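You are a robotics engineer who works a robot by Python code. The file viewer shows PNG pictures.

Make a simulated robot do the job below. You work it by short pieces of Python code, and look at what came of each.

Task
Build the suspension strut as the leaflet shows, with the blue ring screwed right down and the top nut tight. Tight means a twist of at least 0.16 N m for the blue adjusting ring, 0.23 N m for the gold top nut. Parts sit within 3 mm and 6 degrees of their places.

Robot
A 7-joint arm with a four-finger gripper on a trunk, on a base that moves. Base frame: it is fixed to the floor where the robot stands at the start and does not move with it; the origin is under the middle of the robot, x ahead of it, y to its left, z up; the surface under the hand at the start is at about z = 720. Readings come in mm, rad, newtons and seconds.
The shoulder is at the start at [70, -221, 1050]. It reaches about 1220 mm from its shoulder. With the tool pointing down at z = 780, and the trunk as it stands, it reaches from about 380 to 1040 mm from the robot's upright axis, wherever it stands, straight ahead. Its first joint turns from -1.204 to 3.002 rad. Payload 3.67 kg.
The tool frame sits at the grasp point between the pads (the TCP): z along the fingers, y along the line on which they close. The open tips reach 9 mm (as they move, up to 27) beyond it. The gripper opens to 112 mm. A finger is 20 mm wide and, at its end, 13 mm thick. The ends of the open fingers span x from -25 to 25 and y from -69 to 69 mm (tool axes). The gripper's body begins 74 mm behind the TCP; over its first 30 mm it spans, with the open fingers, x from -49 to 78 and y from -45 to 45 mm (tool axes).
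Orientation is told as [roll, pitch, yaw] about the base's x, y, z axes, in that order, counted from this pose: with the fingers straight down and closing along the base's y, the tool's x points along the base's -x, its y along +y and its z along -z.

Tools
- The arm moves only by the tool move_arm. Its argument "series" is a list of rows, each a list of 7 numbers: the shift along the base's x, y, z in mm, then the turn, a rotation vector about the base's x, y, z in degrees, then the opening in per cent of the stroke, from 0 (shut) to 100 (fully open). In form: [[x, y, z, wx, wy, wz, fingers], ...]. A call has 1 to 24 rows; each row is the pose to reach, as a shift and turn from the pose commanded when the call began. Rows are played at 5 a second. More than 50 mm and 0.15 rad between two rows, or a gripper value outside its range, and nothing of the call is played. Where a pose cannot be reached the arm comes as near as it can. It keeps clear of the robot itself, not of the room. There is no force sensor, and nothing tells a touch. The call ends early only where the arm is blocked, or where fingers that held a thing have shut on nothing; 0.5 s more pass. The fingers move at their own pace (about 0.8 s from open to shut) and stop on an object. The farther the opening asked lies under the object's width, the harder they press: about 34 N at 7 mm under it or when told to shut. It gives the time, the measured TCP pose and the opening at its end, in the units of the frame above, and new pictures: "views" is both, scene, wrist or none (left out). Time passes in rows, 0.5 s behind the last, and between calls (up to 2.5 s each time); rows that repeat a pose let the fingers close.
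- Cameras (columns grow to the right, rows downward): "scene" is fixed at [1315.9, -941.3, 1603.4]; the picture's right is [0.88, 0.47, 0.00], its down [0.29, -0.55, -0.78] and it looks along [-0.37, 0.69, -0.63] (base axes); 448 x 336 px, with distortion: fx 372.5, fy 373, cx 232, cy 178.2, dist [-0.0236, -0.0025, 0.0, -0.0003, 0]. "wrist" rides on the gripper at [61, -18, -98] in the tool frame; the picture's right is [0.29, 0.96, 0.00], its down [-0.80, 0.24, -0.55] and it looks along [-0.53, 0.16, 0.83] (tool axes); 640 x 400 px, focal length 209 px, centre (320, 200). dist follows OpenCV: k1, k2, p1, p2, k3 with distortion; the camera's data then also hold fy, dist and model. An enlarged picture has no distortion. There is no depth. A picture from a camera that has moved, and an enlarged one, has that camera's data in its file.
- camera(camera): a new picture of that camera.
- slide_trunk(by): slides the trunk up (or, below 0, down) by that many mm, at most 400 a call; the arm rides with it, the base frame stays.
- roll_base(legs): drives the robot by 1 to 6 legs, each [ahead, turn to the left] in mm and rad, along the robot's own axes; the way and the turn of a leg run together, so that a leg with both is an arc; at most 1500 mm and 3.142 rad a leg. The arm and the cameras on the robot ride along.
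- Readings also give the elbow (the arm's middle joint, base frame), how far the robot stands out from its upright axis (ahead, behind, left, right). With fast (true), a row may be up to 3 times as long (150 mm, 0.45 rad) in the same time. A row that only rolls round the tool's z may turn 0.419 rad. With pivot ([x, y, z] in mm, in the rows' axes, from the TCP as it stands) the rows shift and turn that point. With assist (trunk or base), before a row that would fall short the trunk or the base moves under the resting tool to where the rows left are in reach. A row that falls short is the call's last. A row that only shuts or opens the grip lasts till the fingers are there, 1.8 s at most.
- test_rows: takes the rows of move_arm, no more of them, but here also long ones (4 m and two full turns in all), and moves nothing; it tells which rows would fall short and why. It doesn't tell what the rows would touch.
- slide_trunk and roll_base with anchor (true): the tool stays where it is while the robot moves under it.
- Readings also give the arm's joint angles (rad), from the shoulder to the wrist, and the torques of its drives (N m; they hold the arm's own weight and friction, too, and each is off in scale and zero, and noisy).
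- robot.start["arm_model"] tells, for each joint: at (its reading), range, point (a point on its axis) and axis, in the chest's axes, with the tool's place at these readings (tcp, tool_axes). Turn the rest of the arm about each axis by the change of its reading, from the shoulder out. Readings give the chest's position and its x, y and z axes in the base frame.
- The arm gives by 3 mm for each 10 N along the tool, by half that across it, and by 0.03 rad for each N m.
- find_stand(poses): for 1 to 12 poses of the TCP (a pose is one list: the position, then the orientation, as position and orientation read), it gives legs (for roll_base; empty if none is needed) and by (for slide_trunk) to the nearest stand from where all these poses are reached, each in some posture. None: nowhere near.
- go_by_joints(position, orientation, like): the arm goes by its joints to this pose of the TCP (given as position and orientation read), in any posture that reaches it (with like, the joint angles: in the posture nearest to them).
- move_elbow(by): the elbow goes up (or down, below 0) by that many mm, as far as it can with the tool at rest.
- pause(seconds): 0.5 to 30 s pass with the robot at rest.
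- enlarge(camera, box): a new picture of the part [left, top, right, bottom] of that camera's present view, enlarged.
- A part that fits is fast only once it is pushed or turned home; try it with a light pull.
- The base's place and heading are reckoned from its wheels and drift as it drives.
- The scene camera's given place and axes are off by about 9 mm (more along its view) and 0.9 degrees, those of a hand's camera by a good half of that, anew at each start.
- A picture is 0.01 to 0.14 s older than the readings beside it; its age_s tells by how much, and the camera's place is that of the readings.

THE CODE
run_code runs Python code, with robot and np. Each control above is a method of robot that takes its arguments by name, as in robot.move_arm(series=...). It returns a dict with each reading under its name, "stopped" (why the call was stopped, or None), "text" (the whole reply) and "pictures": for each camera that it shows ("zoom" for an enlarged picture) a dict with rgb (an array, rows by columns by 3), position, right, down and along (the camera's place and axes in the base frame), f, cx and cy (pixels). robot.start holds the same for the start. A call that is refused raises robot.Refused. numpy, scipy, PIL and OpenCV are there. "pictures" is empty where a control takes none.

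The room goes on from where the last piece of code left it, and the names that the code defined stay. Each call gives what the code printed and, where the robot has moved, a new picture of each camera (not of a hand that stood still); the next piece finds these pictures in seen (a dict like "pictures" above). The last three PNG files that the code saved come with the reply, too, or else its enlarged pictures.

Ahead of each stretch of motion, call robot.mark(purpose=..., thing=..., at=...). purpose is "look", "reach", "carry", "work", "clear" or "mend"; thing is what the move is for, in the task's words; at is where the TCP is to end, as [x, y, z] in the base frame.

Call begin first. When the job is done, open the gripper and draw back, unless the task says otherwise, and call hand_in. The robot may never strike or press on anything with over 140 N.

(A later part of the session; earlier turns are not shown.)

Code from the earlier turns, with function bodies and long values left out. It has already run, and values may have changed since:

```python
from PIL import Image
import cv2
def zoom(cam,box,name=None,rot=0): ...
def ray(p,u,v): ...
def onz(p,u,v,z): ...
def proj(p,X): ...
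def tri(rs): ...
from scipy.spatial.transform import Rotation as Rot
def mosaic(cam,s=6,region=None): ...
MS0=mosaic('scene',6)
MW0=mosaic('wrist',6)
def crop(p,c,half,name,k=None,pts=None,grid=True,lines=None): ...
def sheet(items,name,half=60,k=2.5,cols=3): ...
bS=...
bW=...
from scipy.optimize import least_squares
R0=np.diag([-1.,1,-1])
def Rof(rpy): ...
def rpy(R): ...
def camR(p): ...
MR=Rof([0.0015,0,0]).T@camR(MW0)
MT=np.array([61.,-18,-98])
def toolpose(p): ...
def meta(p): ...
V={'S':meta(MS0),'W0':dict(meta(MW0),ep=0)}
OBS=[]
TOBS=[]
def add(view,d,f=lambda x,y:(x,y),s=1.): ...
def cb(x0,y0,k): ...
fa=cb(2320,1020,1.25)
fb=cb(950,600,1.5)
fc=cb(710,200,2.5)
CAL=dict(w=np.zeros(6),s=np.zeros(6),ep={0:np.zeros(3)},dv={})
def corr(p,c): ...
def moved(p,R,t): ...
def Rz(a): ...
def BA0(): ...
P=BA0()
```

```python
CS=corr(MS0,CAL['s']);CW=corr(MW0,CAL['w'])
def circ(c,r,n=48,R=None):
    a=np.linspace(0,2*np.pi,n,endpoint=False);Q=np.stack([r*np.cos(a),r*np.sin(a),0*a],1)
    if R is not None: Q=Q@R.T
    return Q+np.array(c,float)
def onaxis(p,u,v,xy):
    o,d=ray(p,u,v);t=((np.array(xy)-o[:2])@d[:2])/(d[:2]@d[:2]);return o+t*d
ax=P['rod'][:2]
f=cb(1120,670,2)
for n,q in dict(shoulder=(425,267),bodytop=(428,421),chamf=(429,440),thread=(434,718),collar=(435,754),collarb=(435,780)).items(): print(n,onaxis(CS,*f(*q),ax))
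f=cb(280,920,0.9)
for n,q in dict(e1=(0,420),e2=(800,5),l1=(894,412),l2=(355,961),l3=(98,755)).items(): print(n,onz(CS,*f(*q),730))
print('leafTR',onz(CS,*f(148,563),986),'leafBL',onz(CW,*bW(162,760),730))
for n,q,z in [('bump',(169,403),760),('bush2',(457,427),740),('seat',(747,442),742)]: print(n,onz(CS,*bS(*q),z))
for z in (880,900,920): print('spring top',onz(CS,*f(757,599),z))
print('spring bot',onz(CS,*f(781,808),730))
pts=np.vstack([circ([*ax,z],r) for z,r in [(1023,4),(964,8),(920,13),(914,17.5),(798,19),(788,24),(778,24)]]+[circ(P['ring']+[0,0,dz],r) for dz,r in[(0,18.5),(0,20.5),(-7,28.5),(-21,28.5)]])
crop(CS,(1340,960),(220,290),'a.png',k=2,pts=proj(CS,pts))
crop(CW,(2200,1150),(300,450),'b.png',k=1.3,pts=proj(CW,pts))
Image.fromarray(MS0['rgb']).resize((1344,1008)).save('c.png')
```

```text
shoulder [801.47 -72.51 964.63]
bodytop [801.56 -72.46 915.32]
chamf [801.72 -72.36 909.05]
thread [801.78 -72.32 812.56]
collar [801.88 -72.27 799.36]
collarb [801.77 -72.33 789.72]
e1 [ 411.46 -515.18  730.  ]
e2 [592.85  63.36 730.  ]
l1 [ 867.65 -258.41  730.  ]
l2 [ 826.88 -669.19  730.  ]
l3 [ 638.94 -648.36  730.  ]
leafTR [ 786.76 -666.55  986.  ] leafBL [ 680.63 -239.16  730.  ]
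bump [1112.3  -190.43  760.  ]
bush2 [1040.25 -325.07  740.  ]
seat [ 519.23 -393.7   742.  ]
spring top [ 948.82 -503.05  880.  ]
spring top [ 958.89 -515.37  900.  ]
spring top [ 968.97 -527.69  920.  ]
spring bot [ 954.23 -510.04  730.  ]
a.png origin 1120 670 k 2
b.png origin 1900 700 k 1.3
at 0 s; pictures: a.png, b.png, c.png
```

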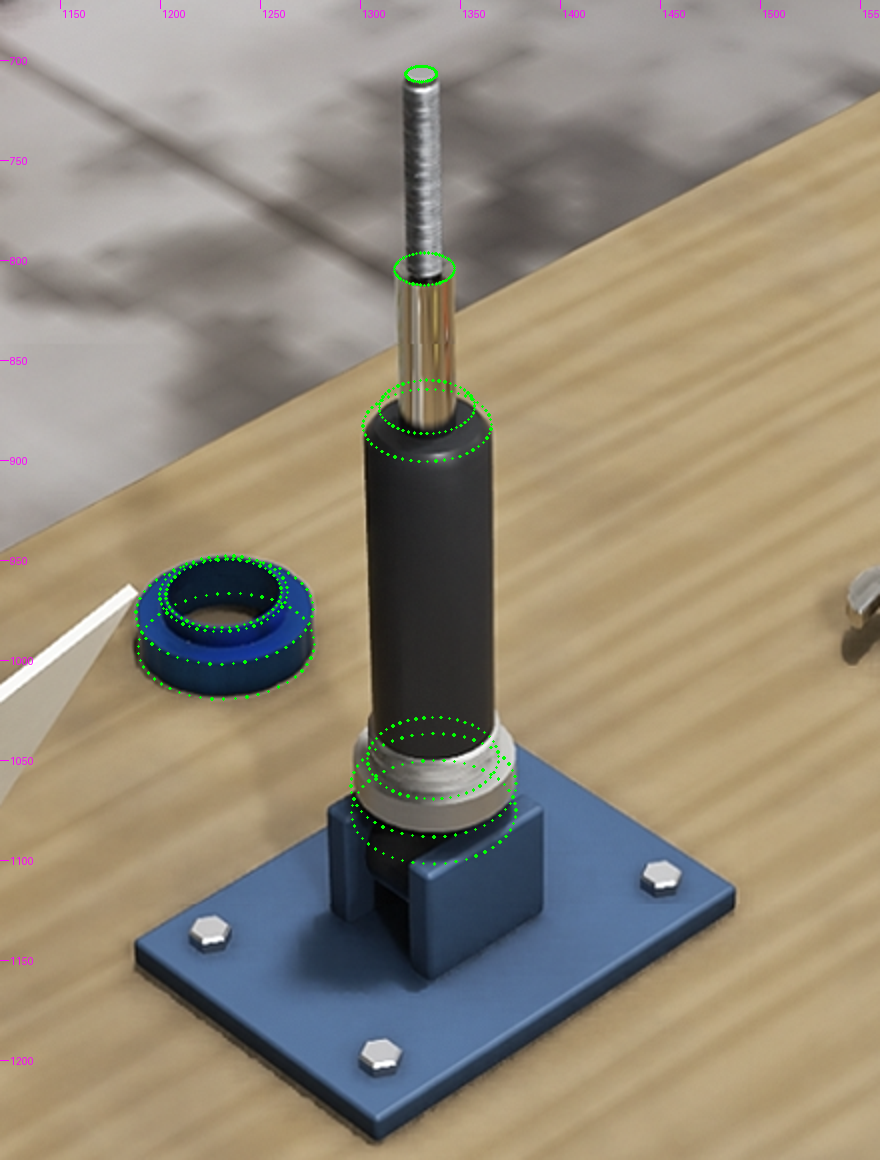

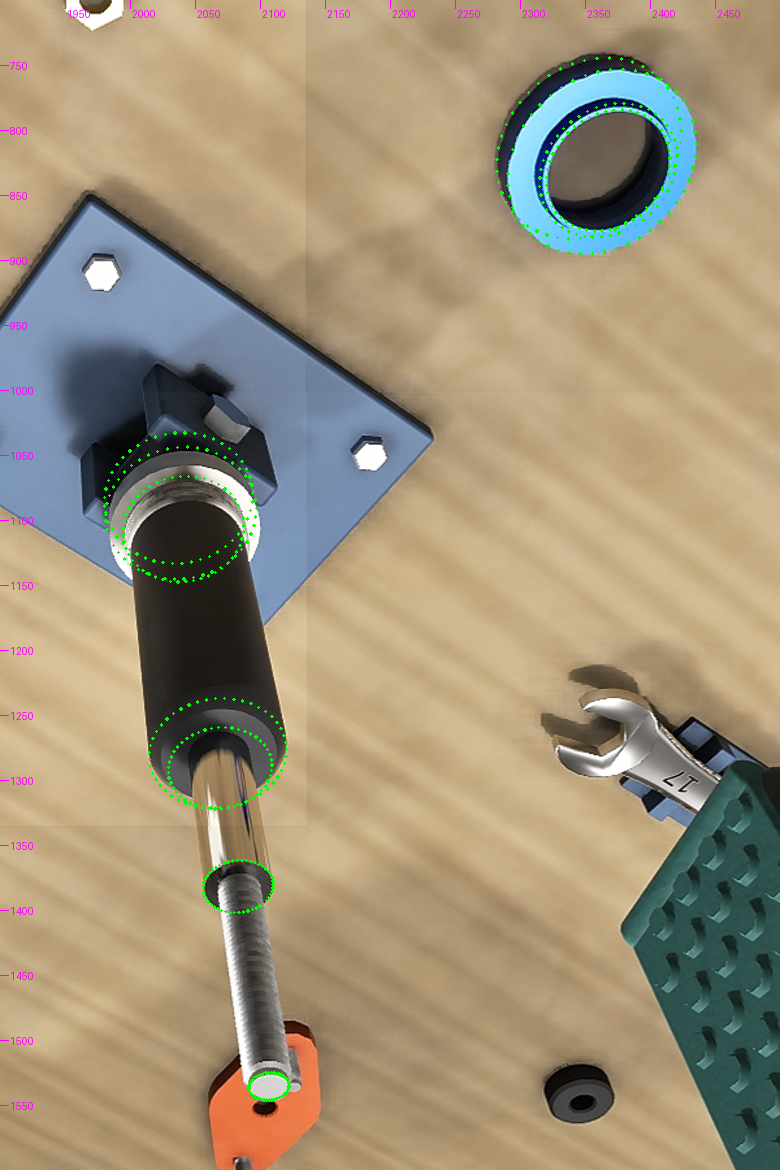

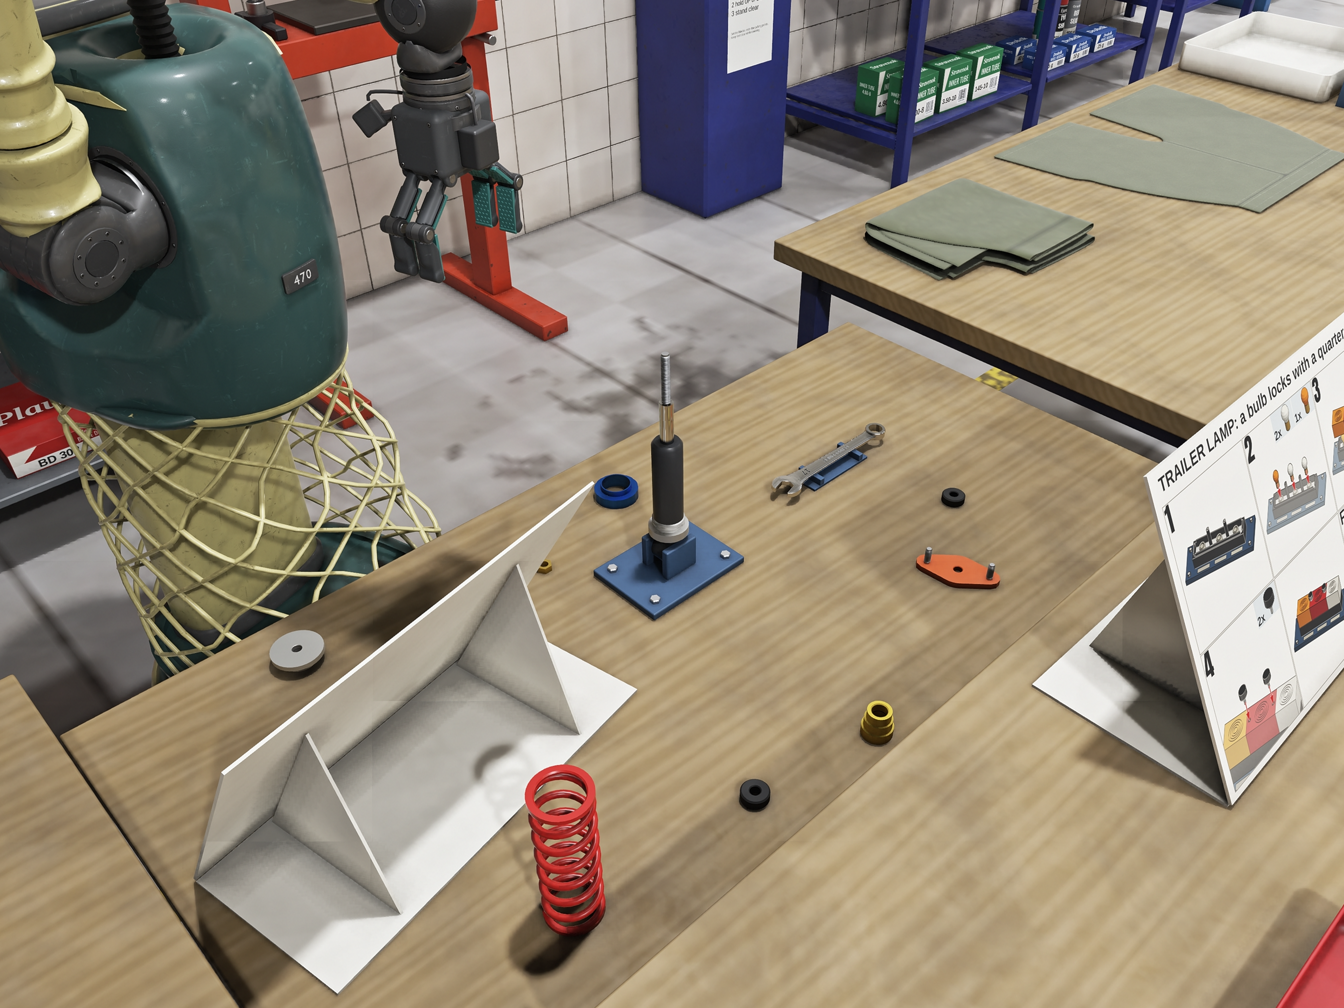

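```python
Rt,tt=toolpose(MW0)
def intool(p,u,v,axis,val,pose):
    o,d=ray(p,u,v);R,t=pose;o=R.T@(o-t);d=R.T@d;return o+d*(val-o[axis])/d[axis]
for q in [(487,397),(375,672),(818,412)]: print([intool(CS,*fc(*q),0,x,(Rt,tt)) for x in(-27,-31)])
for q in [(600,160),(702,115),(720,295),(615,348)]: print('box',intool(CS,*fc(*q),0,-49,(Rt,tt)))
for q in [(243,266),(520,319),(138,130),(528,238)]: print('w',[intool(CW,q[0]*6,q[1]*6,0,x,(Rt,tt)) for x in(27,31)])
def Ry(a): return Rot.from_rotvec([0,a,0]).as_matrix()
def ori(yaw,tilt=0): return Rz(np.radians(yaw))@Ry(-np.radians(tilt))@R0
CMD=dict(p=tt.copy(),R=Rt.copy(),g=100.)
def rows_of(poses):
    return [[*(np.array(p)-CMD['p']).tolist(),*np.degrees(Rot.from_matrix(R@CMD['R'].T).as_rotvec()).tolist(),float(g)] for p,R,g in poses]
off=np.array([18,0,18.])
for dx in(0,100,160):
  for dz in (0,120):
    sh=np.array([dx,0,dz])
    ps=[]
    for c,y in [((670,21,830),20),((670,21,737),20),((700,0,1060),30),((801,-72,1060),45),((801,-72,820),45)]+[((801,-72,815),y) for y in range(30,-151,-15)]:
        R=ori(y,52);ps.append((np.array(c)-sh-R@off,R,100))
    r=robot.test_rows(series=rows_of(ps));print(dx,dz,r['text'])
print(r.keys())
poses=[[1112,-190,765,0,0,0],[1107,83,757,0,0,0],[1056,217,757,0,0,0],[1040,-325,757,0,0,0],[519,-394,757,0,0,0],[801,-72,1220,0,0,0],[954,-510,1220,0,0,0]]
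print(robot.find_stand(poses=poses)['text'])
```

```text
[array([-27.  , -29.6 , -75.72]), array([-31.  , -34.19, -78.05])]
[array([-27.  , -69.18, -39.38]), array([-31.  , -73.52, -41.93])]
[array([-27.  ,  64.97, -40.26]), array([-31.  ,  59.81, -42.8 ])]
box [ -49.    -17.23 -117.7 ]
box [ -49.     12.05 -116.7 ]
box [-49.    11.5  -84.62]
box [-49.   -19.42 -85.24]
w [array([ 27.  , -28.21, -76.96]), array([ 31.  , -27.68, -79.91])]
w [array([ 27.  ,  27.54, -76.84]), array([ 31.  ,  20.67, -79.8 ])]
w [array([ 27.  , -68.28, -40.3 ]), array([ 31.  , -62.42, -48.12])]
w [array([ 27.  ,  65.79, -41.61]), array([ 31.  ,  53.84, -49.25])]
0 0 every row is in reach
0 120 would fall short: row 2, 3 (row 2: joint 5 at its end (1 is at the shoulder); short by 59.0 mm and 0.017 rad; another posture of the arm reaches the last pose; with assist the robot looks for a place from which the rows are in reach)
100 0 every row is in reach
100 120 would fall short: row 2, 3 (row 2: joint 5 at its end (1 is at the shoulder); short by 92.0 mm and 0.017 rad; another posture of the arm reaches the last pose; with assist the robot looks for a place from which the rows are in reach)
160 0 would fall short: row 1, 2, 3 (row 1: joint 4 at its end (1 is at the shoulder); short by 106.0 mm and 0.279 rad; another posture of the arm reaches the last pose; with assist the robot looks for a place from which the rows are in reach)
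160 120 would fall short: row 1, 2, 3, 4 (row 1: the arm would meet the robot's body; short by 162.0 mm and 0.349 rad; another posture of the arm reaches the last pose; with assist the robot looks for a place from which the rows are in reach)
dict_keys(['stopped', 'text', 'would fall short', 'pictures'])
legs: [[0.0, 0.464], [335.4, 0.0], [0.0, -0.464]]
by: 100.0
at 0 s; pictures: scene, wrist
```

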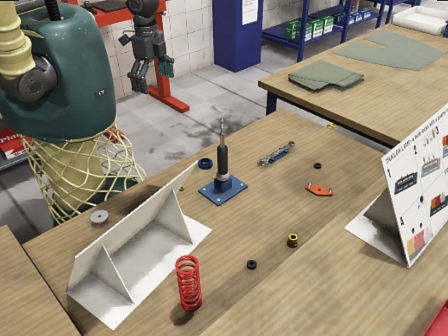

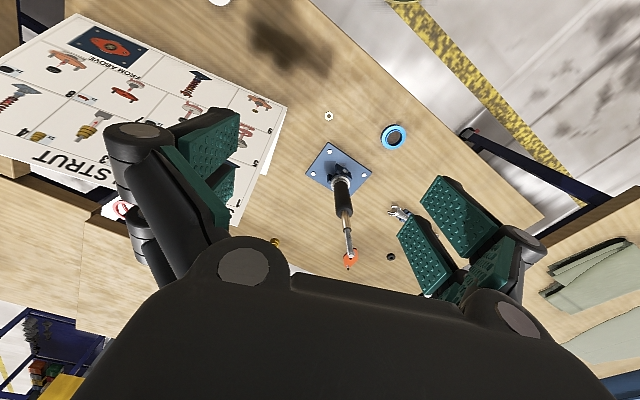

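```python
from scipy.spatial.transform import Slerp
def tipz(w): return 9+np.sqrt(54**2-(w/2-16)**2)-36.3
def virt(p,R,s=1):
    Rc=R@MR; q=dict(position=np.array(p)+R@MT,right=Rc[:,0],down=Rc[:,1],along=Rc[:,2],f=209*s,cx=320*s,cy=200*s); return corr(q,CAL['w'])
LTL=P['leafTL'];LTR=np.array([786.8,-666.5,986]);LBL=np.array([680.6,-239.2,730])
def leaf(a,b): return LTL+a*(LTR-LTL)+b*(LBL-LTL)
R1=ori(15,52);p1=np.array([670,21,737])-R1@off-R1[:,2]*40+[0,0,30]
sl=Slerp([0,1],Rot.from_matrix([CMD['R'],R1]))
for s in (0,.1,.2,.3,.4,.5):
    for s2 in (s,s/2):
        p=CMD['p']+(p1-CMD['p'])*s;R=sl(s2).as_matrix();c=virt(p,R)
        print(s,s2,p,proj(c,[leaf(0,.12),leaf(0,.4),leaf(.5,.12),leaf(.5,.4),leaf(.3,.7),leaf(0,0)]).round().astype(int).tolist())
```

```text
0 0 [ 630.6  -167.25 1146.43] [[245, 207], [262, 169], [109, 164], [142, 125], [215, 111], [237, 227]]
0 0.0 [ 630.6  -167.25 1146.43] [[245, 207], [262, 169], [109, 164], [142, 125], [215, 111], [237, 227]]
0.1 0.1 [ 631.2  -149.32 1113.47] [[228, 202], [247, 159], [70, 151], [108, 106], [194, 90], [218, 223]]
0.1 0.05 [ 631.2  -149.32 1113.47] [[228, 209], [247, 166], [72, 161], [111, 117], [196, 101], [218, 231]]
0.2 0.2 [ 631.79 -131.39 1080.52] [[206, 198], [229, 149], [21, 139], [65, 85], [168, 68], [196, 222]]
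0.2 0.1 [ 631.79 -131.39 1080.52] [[206, 213], [229, 165], [26, 159], [73, 108], [173, 90], [195, 237]]
0.3 0.3 [ 632.39 -113.47 1047.57] [[181, 197], [206, 141], [-43, 128], [7, 63], [133, 42], [169, 223]]
0.3 0.15 [ 632.39 -113.47 1047.57] [[181, 219], [208, 165], [-32, 158], [26, 99], [144, 79], [167, 246]]
0.4 0.4 [ 632.98  -95.54 1014.61] [[151, 198], [179, 135], [-126, 118], [-72, 37], [86, 13], [138, 227]]
0.4 0.2 [ 632.98  -95.54 1014.61] [[150, 228], [182, 166], [-107, 160], [-36, 90], [108, 68], [134, 258]]
0.5 0.5 [633.58 -77.61 981.66] [[115, 203], [144, 131], [-238, 111], [-186, 8], [19, -21], [103, 234]]
0.5 0.25 [633.58 -77.61 981.66] [[112, 241], [150, 170], [-207, 166], [-119, 81], [61, 55], [94, 275]]
at 0 s; pictures: none, as the robot has not moved
```

```python
R1=ori(35,52);p1=np.array([670,21,737])-R1@off-R1[:,2]*30+[0,0,30]
sl=Slerp([0,1],Rot.from_matrix([CMD['R'],R1]))
for s in (.1,.15,.2,.25,.3):
    for s2 in (s,s*1.5,2*s,3*s):
        p=CMD['p']+(p1-CMD['p'])*s;R=sl(s2).as_matrix();c=virt(p,R)
        print(s,round(s2,2),p,proj(c,[leaf(0,.12),leaf(0,.4),leaf(.5,.12),leaf(.5,.4),leaf(.3,.7),leaf(0,0),P['rod']]).round().astype(int).tolist())
c=virt([0,0,0],np.eye(3))
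for w in(112,80): print(proj(c,[[25,-w/2,tipz(w)],[25,-w/2-13,tipz(w)-3],[28,-w/2-18,tipz(w)-50],[28,-w/2-11,tipz(w)-43]]))
ps=[]
for c,y in [((660,10,790),35),((670,21,737),35),((700,0,1060),40),((801,-72,1060),45),((801,-72,820),45)]+[((801,-72,815),y) for y in range(15,-136,-30)]+[((801,-72,815),y) for y in range(-105,46,30)]:
    R=ori(y,52);ps.append((np.array(c)-R@off,R,100))
print(robot.test_rows(series=rows_of(ps))['text'])
```

```text
0.1 0.1 [ 632.35 -149.96 1112.86] [[222, 200], [242, 156], [56, 144], [98, 98], [189, 85], [212, 221], [335, 258]]
0.1 0.15 [ 632.35 -149.96 1112.86] [[219, 191], [240, 147], [47, 130], [89, 82], [185, 70], [209, 212], [332, 252]]
0.1 0.2 [ 632.35 -149.96 1112.86] [[216, 182], [237, 137], [36, 115], [80, 66], [180, 55], [206, 204], [328, 245]]
0.1 0.3 [ 632.35 -149.96 1112.86] [[210, 164], [233, 117], [11, 82], [56, 27], [170, 21], [200, 186], [322, 232]]
0.15 0.15 [ 633.22 -141.32 1096.07] [[209, 196], [231, 150], [23, 133], [70, 82], [174, 70], [198, 219], [327, 260]]
0.15 0.22 [ 633.22 -141.32 1096.07] [[204, 183], [227, 135], [4, 110], [53, 55], [166, 46], [193, 206], [322, 250]]
0.15 0.3 [ 633.22 -141.32 1096.07] [[199, 169], [223, 120], [-18, 84], [33, 25], [157, 19], [188, 193], [317, 240]]
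0.15 0.45 [ 633.22 -141.32 1096.07] [[189, 140], [215, 87], [-78, 19], [-24, -56], [134, -48], [177, 165], [308, 221]]
0.2 0.2 [ 634.1  -132.67 1079.29] [[194, 193], [219, 143], [-18, 120], [37, 64], [155, 53], [182, 217], [318, 263]]
0.2 0.3 [ 634.1  -132.67 1079.29] [[187, 175], [213, 123], [-50, 86], [7, 22], [142, 17], [175, 200], [311, 249]]
0.2 0.4 [ 634.1  -132.67 1079.29] [[180, 156], [207, 101], [-93, 44], [-33, -30], [126, -26], [168, 181], [305, 236]]
0.2 0.6 [ 634.1  -132.67 1079.29] [[164, 114], [194, 50], [-236, -82], [-175, -203], [77, -156], [151, 142], [295, 210]]
0.25 0.25 [ 634.97 -124.02 1062.5 ] [[178, 190], [205, 136], [-68, 106], [-5, 42], [134, 34], [164, 216], [308, 266]]
0.25 0.38 [ 634.97 -124.02 1062.5 ] [[168, 167], [197, 110], [-124, 56], [-57, -20], [112, -18], [155, 194], [300, 249]]
0.25 0.5 [ 634.97 -124.02 1062.5 ] [[158, 142], [188, 80], [-207, -12], [-137, -111], [83, -88], [144, 170], [293, 233]]
0.25 0.75 [ 634.97 -124.02 1062.5 ] [[131, 84], [165, 4], [-607, -302], [-585, -580], [-36, -362], [117, 116], [281, 200]]
0.3 0.3 [ 635.85 -115.38 1045.72] [[159, 188], [190, 130], [-132, 90], [-58, 17], [108, 12], [145, 216], [297, 270]]
0.3 0.45 [ 635.85 -115.38 1045.72] [[147, 159], [178, 96], [-228, 17], [-149, -79], [73, -63], [132, 188], [288, 250]]
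0.3 0.6 [ 635.85 -115.38 1045.72] [[131, 128], [165, 57], [-400, -99], [-323, -248], [17, -178], [117, 158], [280, 230]]
0.3 0.9 [ 635.85 -115.38 1045.72] [[87, 47], [125, -58], [-2469, -1346], [-5965, -5371], [-391, -993], [73, 86], [267, 189]]
[[239.87 113.73]
 [209.47 106.44]
 [112.06 120.75]
 [157.28 122.3 ]]
[[276.68 118.14]
 [251.27 111.86]
 [196.98 126.83]
 [226.89 127.57]]
every row is in reach
at 0 s; pictures: scene, wrist
```

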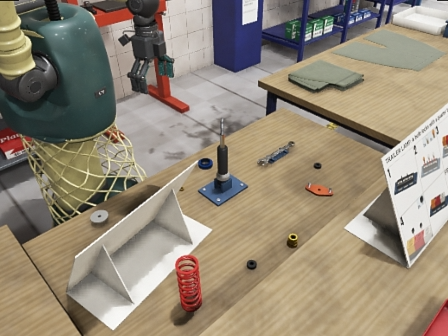

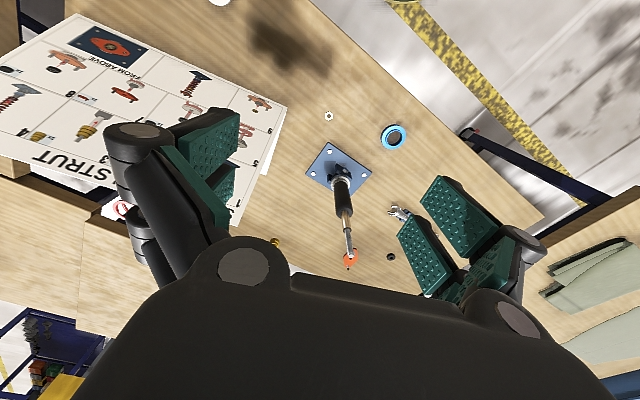

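```python
LOG=[]
def pct(w): return float(np.clip(w/112*100,0,100))
def seg(a,b,step=35,ang=7,n=None,ease=True):
    (p0,Ra,g0),(p1,Rb,g1)=a,b
    p0=np.array(p0,float);p1=np.array(p1,float)
    rv=Rot.from_matrix(Rb@Ra.T).as_rotvec()
    if n is None: n=max(1,int(np.ceil(max(np.linalg.norm(p1-p0)/step,np.degrees(np.linalg.norm(rv))/ang)*(1.25 if ease else 1))))
    s=np.arange(1,n+1)/n
    if ease: s=0.5*s+0.5*(3*s**2-2*s**3)
    return [(p0+(p1-p0)*t,Rot.from_rotvec(rv*t).as_matrix()@Ra,g0+(g1-g0)*t) for t in s]
def cur(): return (CMD['p'].copy(),CMD['R'].copy(),CMD['g'])
def play(poses,quiet=False):
    for i in range(0,len(poses),24):
        ch=poses[i:i+24]
        r=robot.move_arm(series=rows_of(ch),views='wrist' if i+24>=len(poses) else 'none')
        CMD['p'],CMD['R'],CMD['g']=np.array(ch[-1][0],float),ch[-1][1],ch[-1][2]
        if r['stopped']: print('STOPPED',r['text']); LOG.append(dict(cmd=cur(),r=r)); raise RuntimeError('stopped')
    Rm,pm=toolpose(r['pictures']['wrist'])
    e=dict(cmd=cur(),r={k:v for k,v in r.items() if k!='pictures'},cam=(pm,Rm));LOG.append(e)
    if not quiet:
        print('t',r['t'],'cmd',CMD['p'],'read-cmd',np.array(r['position'])-CMD['p'],'cam-cmd',pm-CMD['p'],'rot mrad read',(1e3*Rot.from_matrix(Rof(r['orientation'])@CMD['R'].T).as_rotvec()).round(1),'cam',(1e3*Rot.from_matrix(Rm@CMD['R'].T).as_rotvec()).round(1),'w',r['grip_width'])
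        print('   q',r['joint angles'],'tau',r['joint torques'],'chest',r['chest position'])
    return r
def go(p,R=None,w=None,**k):
    return play(seg(cur(),(p,CMD['R'] if R is None else R,CMD['g'] if w is None else pct(w)),**k))
robot.mark(purpose='reach',thing='blue adjusting ring',at=(np.array([670,21,737])-R1@off).tolist())
r=go(CMD['p']+(p1-CMD['p'])*0.19,sl(0.19).as_matrix(),78)
MW1=mosaic('wrist',6)
Image.fromarray(MW1['rgb']).crop((0,0,1500,1500)).rotate(200).resize((1100,1100)).save('a.png')
```

```text
t 1.1 cmd [ 633.92 -134.4  1082.65] read-cmd [ 0.58  3.4  -0.85] cam-cmd [ 0.57  1.08 -0.45] rot mrad read [-4.1 -0.   3. ] cam [-4.   2.3  5.1] w 77.6
   q [2.943, 0.119, 0.244, 2.033, -0.195, -0.778, 0.222] tau [20.63, -1.26, 2.39, -10.13, -0.28, 0.12, 0.06] chest [-0.9, -1.0, 1050.0]
at 1 s; pictures: scene, wrist, a.png
```

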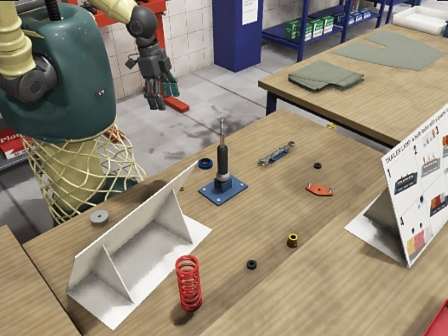

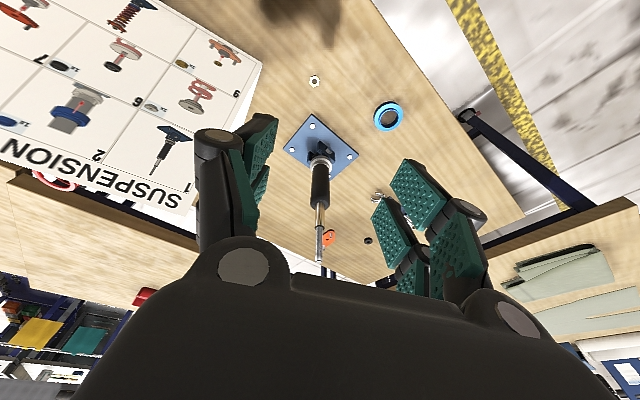

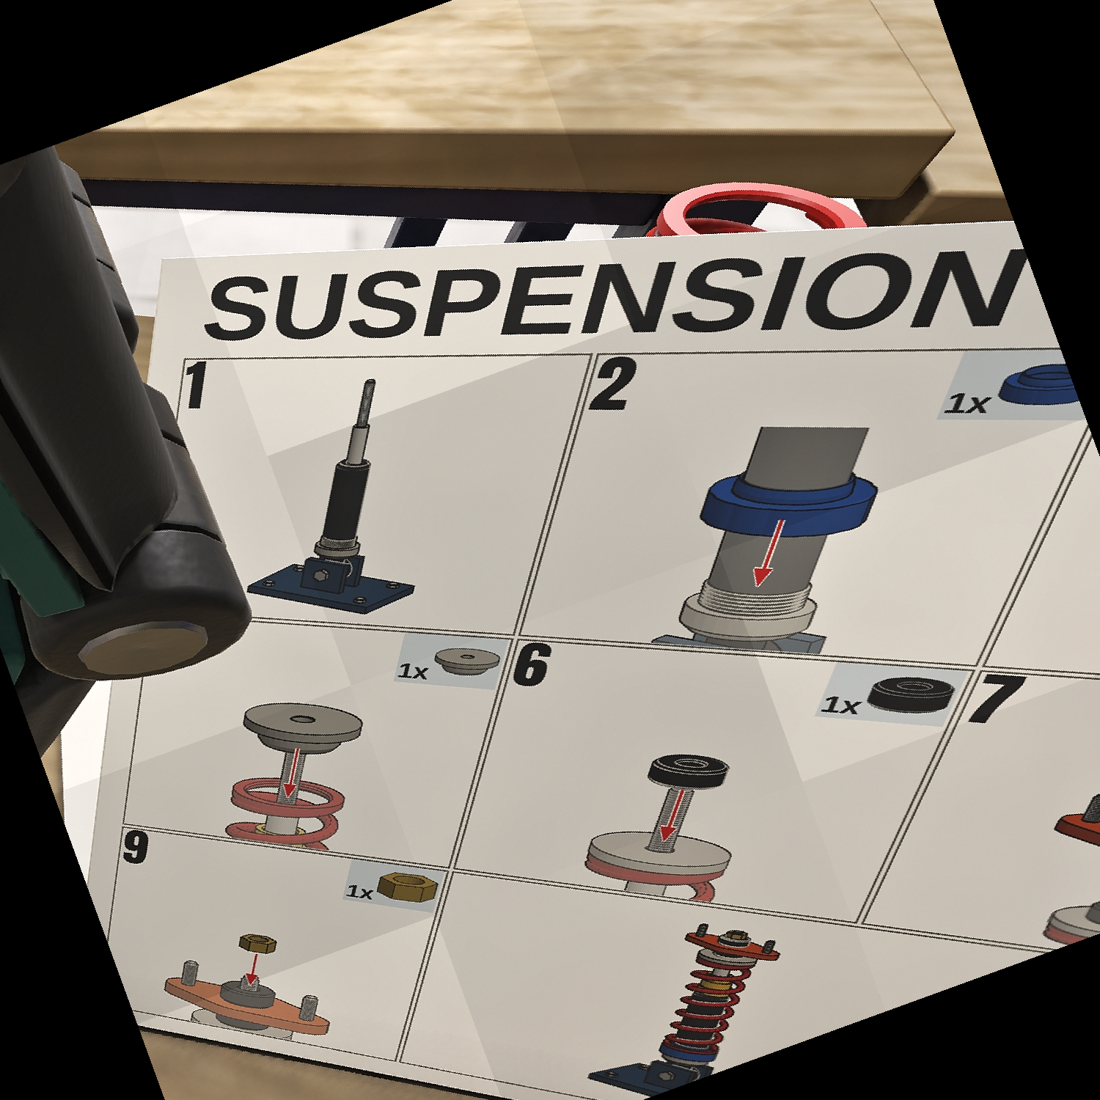

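```python
Rm,pm=toolpose(MW1);print(pm-CMD['p'],1e3*Rot.from_matrix(Rm@CMD['R'].T).as_rotvec())
r=robot.camera(camera='wrist');print(r['text'],meta(r['pictures']['wrist']))
V['W1']=dict(meta(MW1),ep=0)
C1=corr(MW1,CAL['w'])
P['b4']=onz(CW,*cb(1780,750,1.3)(526,391),742.6);P['b3']=onz(CS,*cb(1120,670,2)(661,873),742.6)
def lm(M,C,names,name='a.png',half=50,k=3,cols=3):
    cs=[proj(C,P[n]) for n in names]
    return sheet([(M,c) for c in cs],name,half=half,k=k,cols=cols)
b1=lm(MW1,C1,['rod','b1','b2','b4','nut','ring','bush1','mount','leafTL'],half=60,k=2.5)
MS1=mosaic('scene',6,[125,45,199,115])
crop(MS1,(980,530),(170,170),'b.png',k=2.5)
# rectified 'from above' panel
src=proj(CW,[leaf(.6,.66),leaf(1,.66),leaf(1,1),leaf(.6,1)]).astype(np.float32)
w,h=int(.4*412*5),int(.34*296*5)
Image.fromarray(cv2.warpPerspective(MW0['rgb'],cv2.getPerspectiveTransform(src,np.float32([[0,0],[w,0],[w,h],[0,h]])),(w,h))).save('c.png')
```

```text
[ 0.57  1.08 -0.45] [-4.    2.28  5.12]
taken {'position': array([ 561.1, -163.6, 1167.9]), 'right': array([-0.39,  0.92, -0.01]), 'down': array([0.66, 0.29, 0.69]), 'along': array([ 0.64,  0.27, -0.72]), 'f': 209.0, 'cx': 320.0, 'cy': 200.0, 'age_s': 0.119}
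b.png origin 810 360 k 2.5
at 1 s; pictures: a.png, b.png, c.png
```

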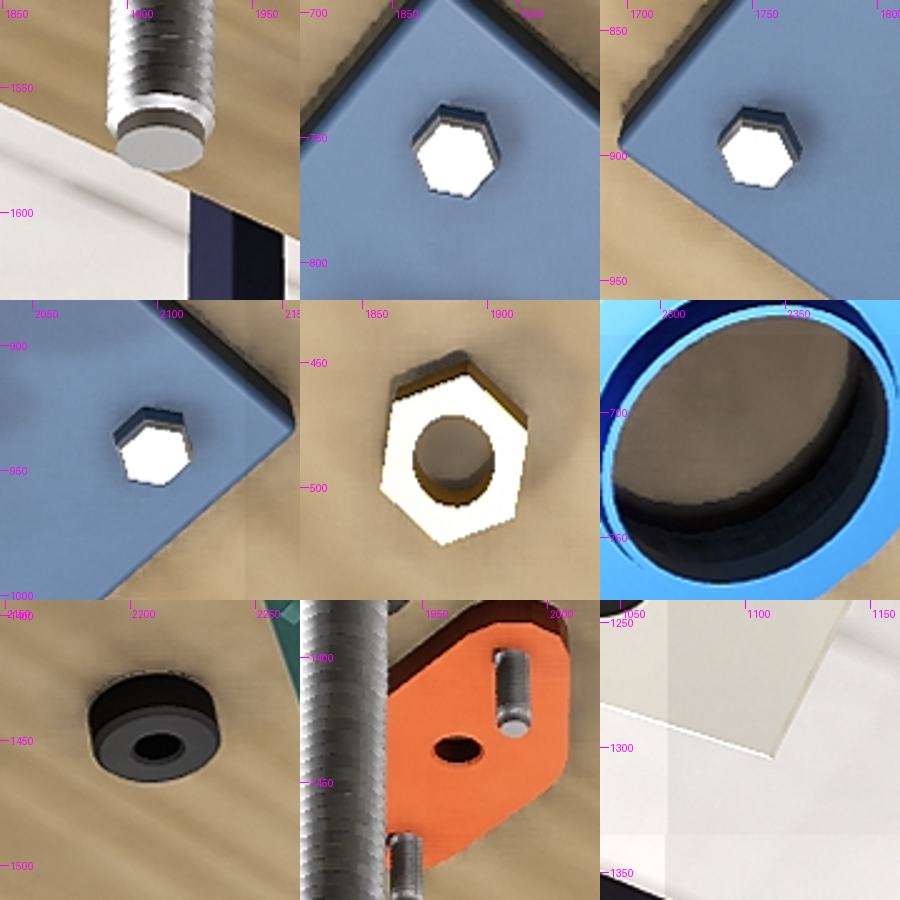

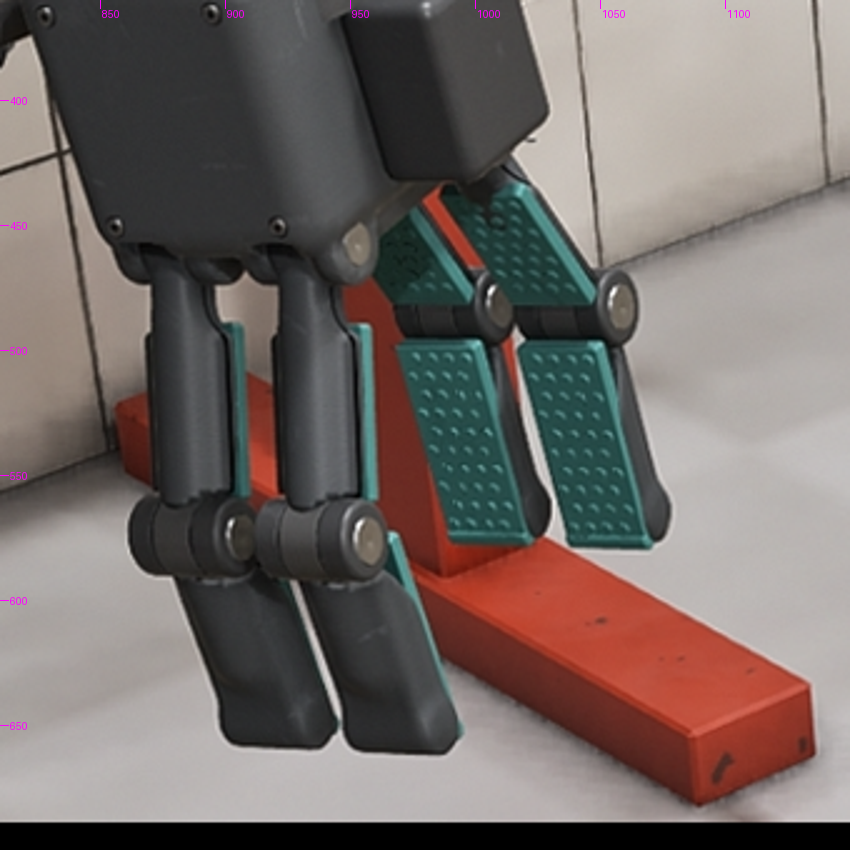

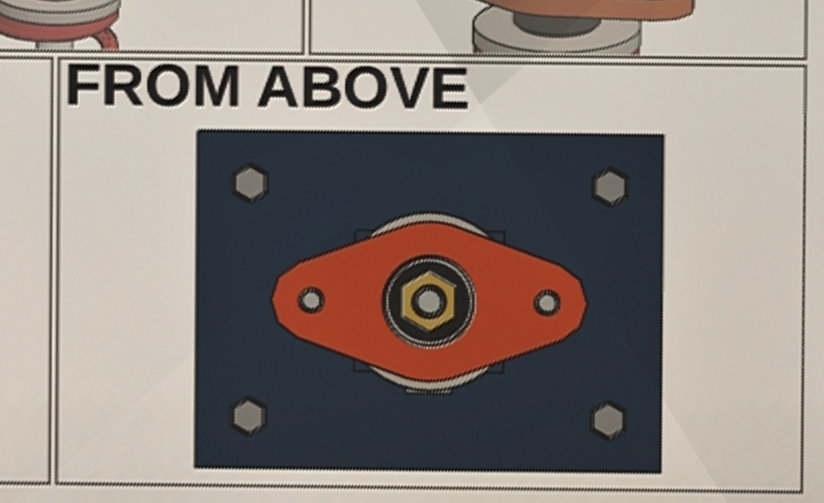

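```python
add('W1',dict(rod=(160.5,148),b1=(456.5,160),b2=(759,154.5),b4=(155,456),nut=(454,460),ring=(750,449),bush1=(158,747),mount=(458,749),leafTL=(773,757)),b1)
# general tool observations: (camera view, pose view, function of g -> tool point, u, v, sigma)
TO=[]
def padc(sd,i,w): return lambda g:np.array([[g[0],g[1],-g[1],-g[0]][i],sd*(w/2+g[2]),g[3]+np.sqrt(g[4]**2-(w/2-g[5])**2)-np.sqrt(g[4]**2-(56-g[5])**2)])
def screw(sx): return lambda g:np.array([sx*g[6],g[7],g[8]])
for c,v,(sd,i),u,vv,sg in TOBS: TO.append(('S' if c=='S' else v,v,padc(sd,i,112),u,vv,sg))
f=cb(810,360,2.5)
for i,q in enumerate([(447,542),(535,543),(566,546),(654,547)]): TO.append(('S','W1',padc(1,i,77.8),*f(*q),1.5))
TO+= [('S','W1',screw(1),*f(115,226.5),.7),('S','W1',screw(-1),*f(278.5,227),.7),('S','W0',screw(1),*fc(239.5,322),.7),('S','W0',screw(-1),*fc(404.5,358.5),.7)]
G0=np.array([25,5,0,9,54,16,22,-40,-87.]);GS=np.array([.5,.7,.5,.5,1.5,1.5,5,5,5])
def epT(e): return Rz(e[2]),np.array([e[0],e[1],0])
def view(p,w=None,e=None,dv=None):
    q=corr(p,CAL['w'] if w is None else w)
    if dv is not None:
        R=Rot.from_rotvec(dv[3:]).as_matrix();t=toolpose(p)[1];q=moved(q,R,t-R@t+dv[:3])
    return q
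def BA(show=False,sp=0.5,sr=0.0015):
    names=sorted({o[1] for o in OBS if sum(q[1]==o[1] for q in OBS)>1})
    X0=[P[n] if n in P else tri([ray(V[o[0]],o[2],o[3]) for o in OBS if o[1]==n])[0] for n in names]
    wv=[k for k in V if k!='S'];n0=24+6*len(wv);TP={k:toolpose(V[k]) for k in wv}
    def un(x): return x[:6],x[6:12],x[12:21],x[21:24],dict(zip(wv,x[24:n0].reshape(-1,6))),dict(zip(names,x[n0:].reshape(-1,3)))
    def res(x,show=False):
        w,s,g,e,dv,X=un(x)
        C={'S':corr(V['S'],s)};T={}
        for k in wv:
            C[k]=view(V[k],w,None,dv[k]);R=Rot.from_rotvec(dv[k][3:]).as_matrix()@TP[k][0];t=TP[k][1]+dv[k][:3]
            if V[k]['ep']!=CAL['now']:
                Re,te=epT(e);C[k]=moved(C[k],Re,te);R=Re@R;t=Re@t+te
            T[k]=(R,t)
        r=[w[:3]/4,w[3:]/0.006,s[:3]/(7 if CAL['now']==0 else 15),s[3:]/0.012,(g-G0)/GS,e/[20,20,.03]]+[d/([sp]*3+[sr]*3) for d in dv.values()]
        for o in OBS:
            if o[1] in X:
                ee=(proj(C[o[0]],X[o[1]])-o[2:4]);r.append(ee/o[4])
                if show and np.abs(ee/o[4]).max()>1.2:print(o[0],o[1],ee)
        for c,v,fn,u,vv,sg in TO:
            R,t=T[v];ee=proj(C[c],t+R@fn(g))-(u,vv);r.append(ee/sg)
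            if show and np.abs(ee/sg).max()>1.2:print(c,v,fn(g),ee)
        r.append([(X['b1'][2]-X[b][2])/0.05 for b in('b2','b3','b4') if b in X])
        for fn in EXTRA: r.append(np.atleast_1d(fn(X)))
        if show: CAL['C']=C
        return np.concatenate(r)
    sol=least_squares(res,np.r_[CAL['w'],CAL['s'],G0,np.zeros(3+6*len(wv)),np.ravel(X0)],x_scale='jac',loss='soft_l1',f_scale=2);x=sol.x
    sd=np.sqrt(np.diag(np.linalg.inv(sol.jac.T@sol.jac)))
    res(x,True);w,s,g,e,dv,X=un(x);SD=un(sd)
    print('w',w[:3],w[3:]*57.3,'sd',SD[0][:3],SD[0][3:]*57.3,'s',s[:3],s[3:]*57.3,'g',g,'e',e*[1,1,57.3])
    for k in wv:print(k,dv[k][:3],dv[k][3:]*1e3)
    CAL.update(w=w,s=s,g=g,dv=dv,e=e);P.update(X)
    if show:
        for k in names:print(k,X[k],SD[5][k])
CAL['now']=0;EXTRA=[]
BA(True)
```

```text
S W1 [ 4.86 38.93 20.94] [-2.19  0.65]
w [-6.91  2.37 -0.59] [ 0.1  -0.21 -0.38] sd [0.65 0.62 0.84] [0.24 0.25 0.13] s [-5.23  0.84 -8.9 ] [-0.38 -0.36 -0.51] g [ 25.07   4.86   0.03   8.95  54.45  16.78  18.72 -40.73 -85.71] e [-0. -0.  0.]
W0 [ 0.5   0.34 -0.42] [-0.05 -0.13  1.27]
W1 [-0.49 -0.3   0.39] [ 0.11  0.07 -1.25]
b1 [ 750.08 -114.61  739.8 ] [1.63 1.74 2.64]
b2 [ 821.63 -137.23  739.8 ] [1.88 1.84 2.64]
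b4 [784.95  -5.47 739.8 ] [1.8  2.24 2.64]
bush1 [1059.6   219.72  739.35] [2.97 3.72 3.71]
leafTL [ 829.92 -256.    985.44] [1.45 1.13 1.35]
mount [1110.32   85.1   734.87] [3.1  3.16 3.58]
nut [ 670.54 -142.92  733.9 ] [1.58 1.58 2.71]
ring [670.54  22.24 746.42] [1.53 2.21 2.97]
rod [ 802.58  -71.77 1022.13] [1.15 0.95 1.18]
sp1 [874.95 110.3  746.05] [2.07 2.84 3.16]
sp2 [854.2  109.2  749.43] [1.99 2.81 3.14]
at 1 s; pictures: none, as the robot has not moved
```

```python
p1=np.array([670.5,22,733])-R1@off-R1[:,2]*25+[0,0,28]
r=go(p1,R1,78)
MW2=mosaic('wrist',6);V['W2']=dict(meta(MW2),ep=0);C2=view(MW2)
CS=corr(MS0,CAL['s'])
def sregion(X,hw=37,hh=28):
    c=proj(corr(V['S'],CAL['s']),X)/6
    return [max(0,c[0]-hw),max(0,c[1]-hh),min(448,c[0]+hw),min(336,c[1]+hh)]
MS2=mosaic('scene',6,sregion(CMD['p']+[0,0,30],70,50))
b2=lm(MW2,C2,['b1','b2','b4','ring','bush1','mount','sp1','sp2','nut'],half=60,k=2.5)
crop(MS2,proj(CS,CMD['p']+[-20,-20,20]),170,'b.png',k=2.5)
crop(MW2,proj(C2,P['ring']),450,'c.png',k=1,pts=proj(C2,np.vstack([circ(P['ring']+[0,0,dz],r) for dz,r in[(0,18),(0,19.7),(-7,28.5),(-21,28.5)]])))
```

```text
t 3.9 cmd [651.82   8.92 801.66] read-cmd [-0.02  0.38  0.74] cam-cmd [ 0.67 -0.58  2.5 ] rot mrad read [-2.3 -0.9 -1. ] cam [-3.8 -0.4 -1.1] w 77.6
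   q [2.431, -0.166, 0.234, 2.313, -0.33, 0.799, 0.005] tau [29.03, 4.23, 1.29, -2.64, -0.08, 0.91, -0.07] chest [-1.0, -1.1, 1049.6]
b.png origin 975 709 k 2.5
c.png origin 1623 250 k 1
at 4 s; pictures: scene, wrist, a.png, b.png, c.png
```

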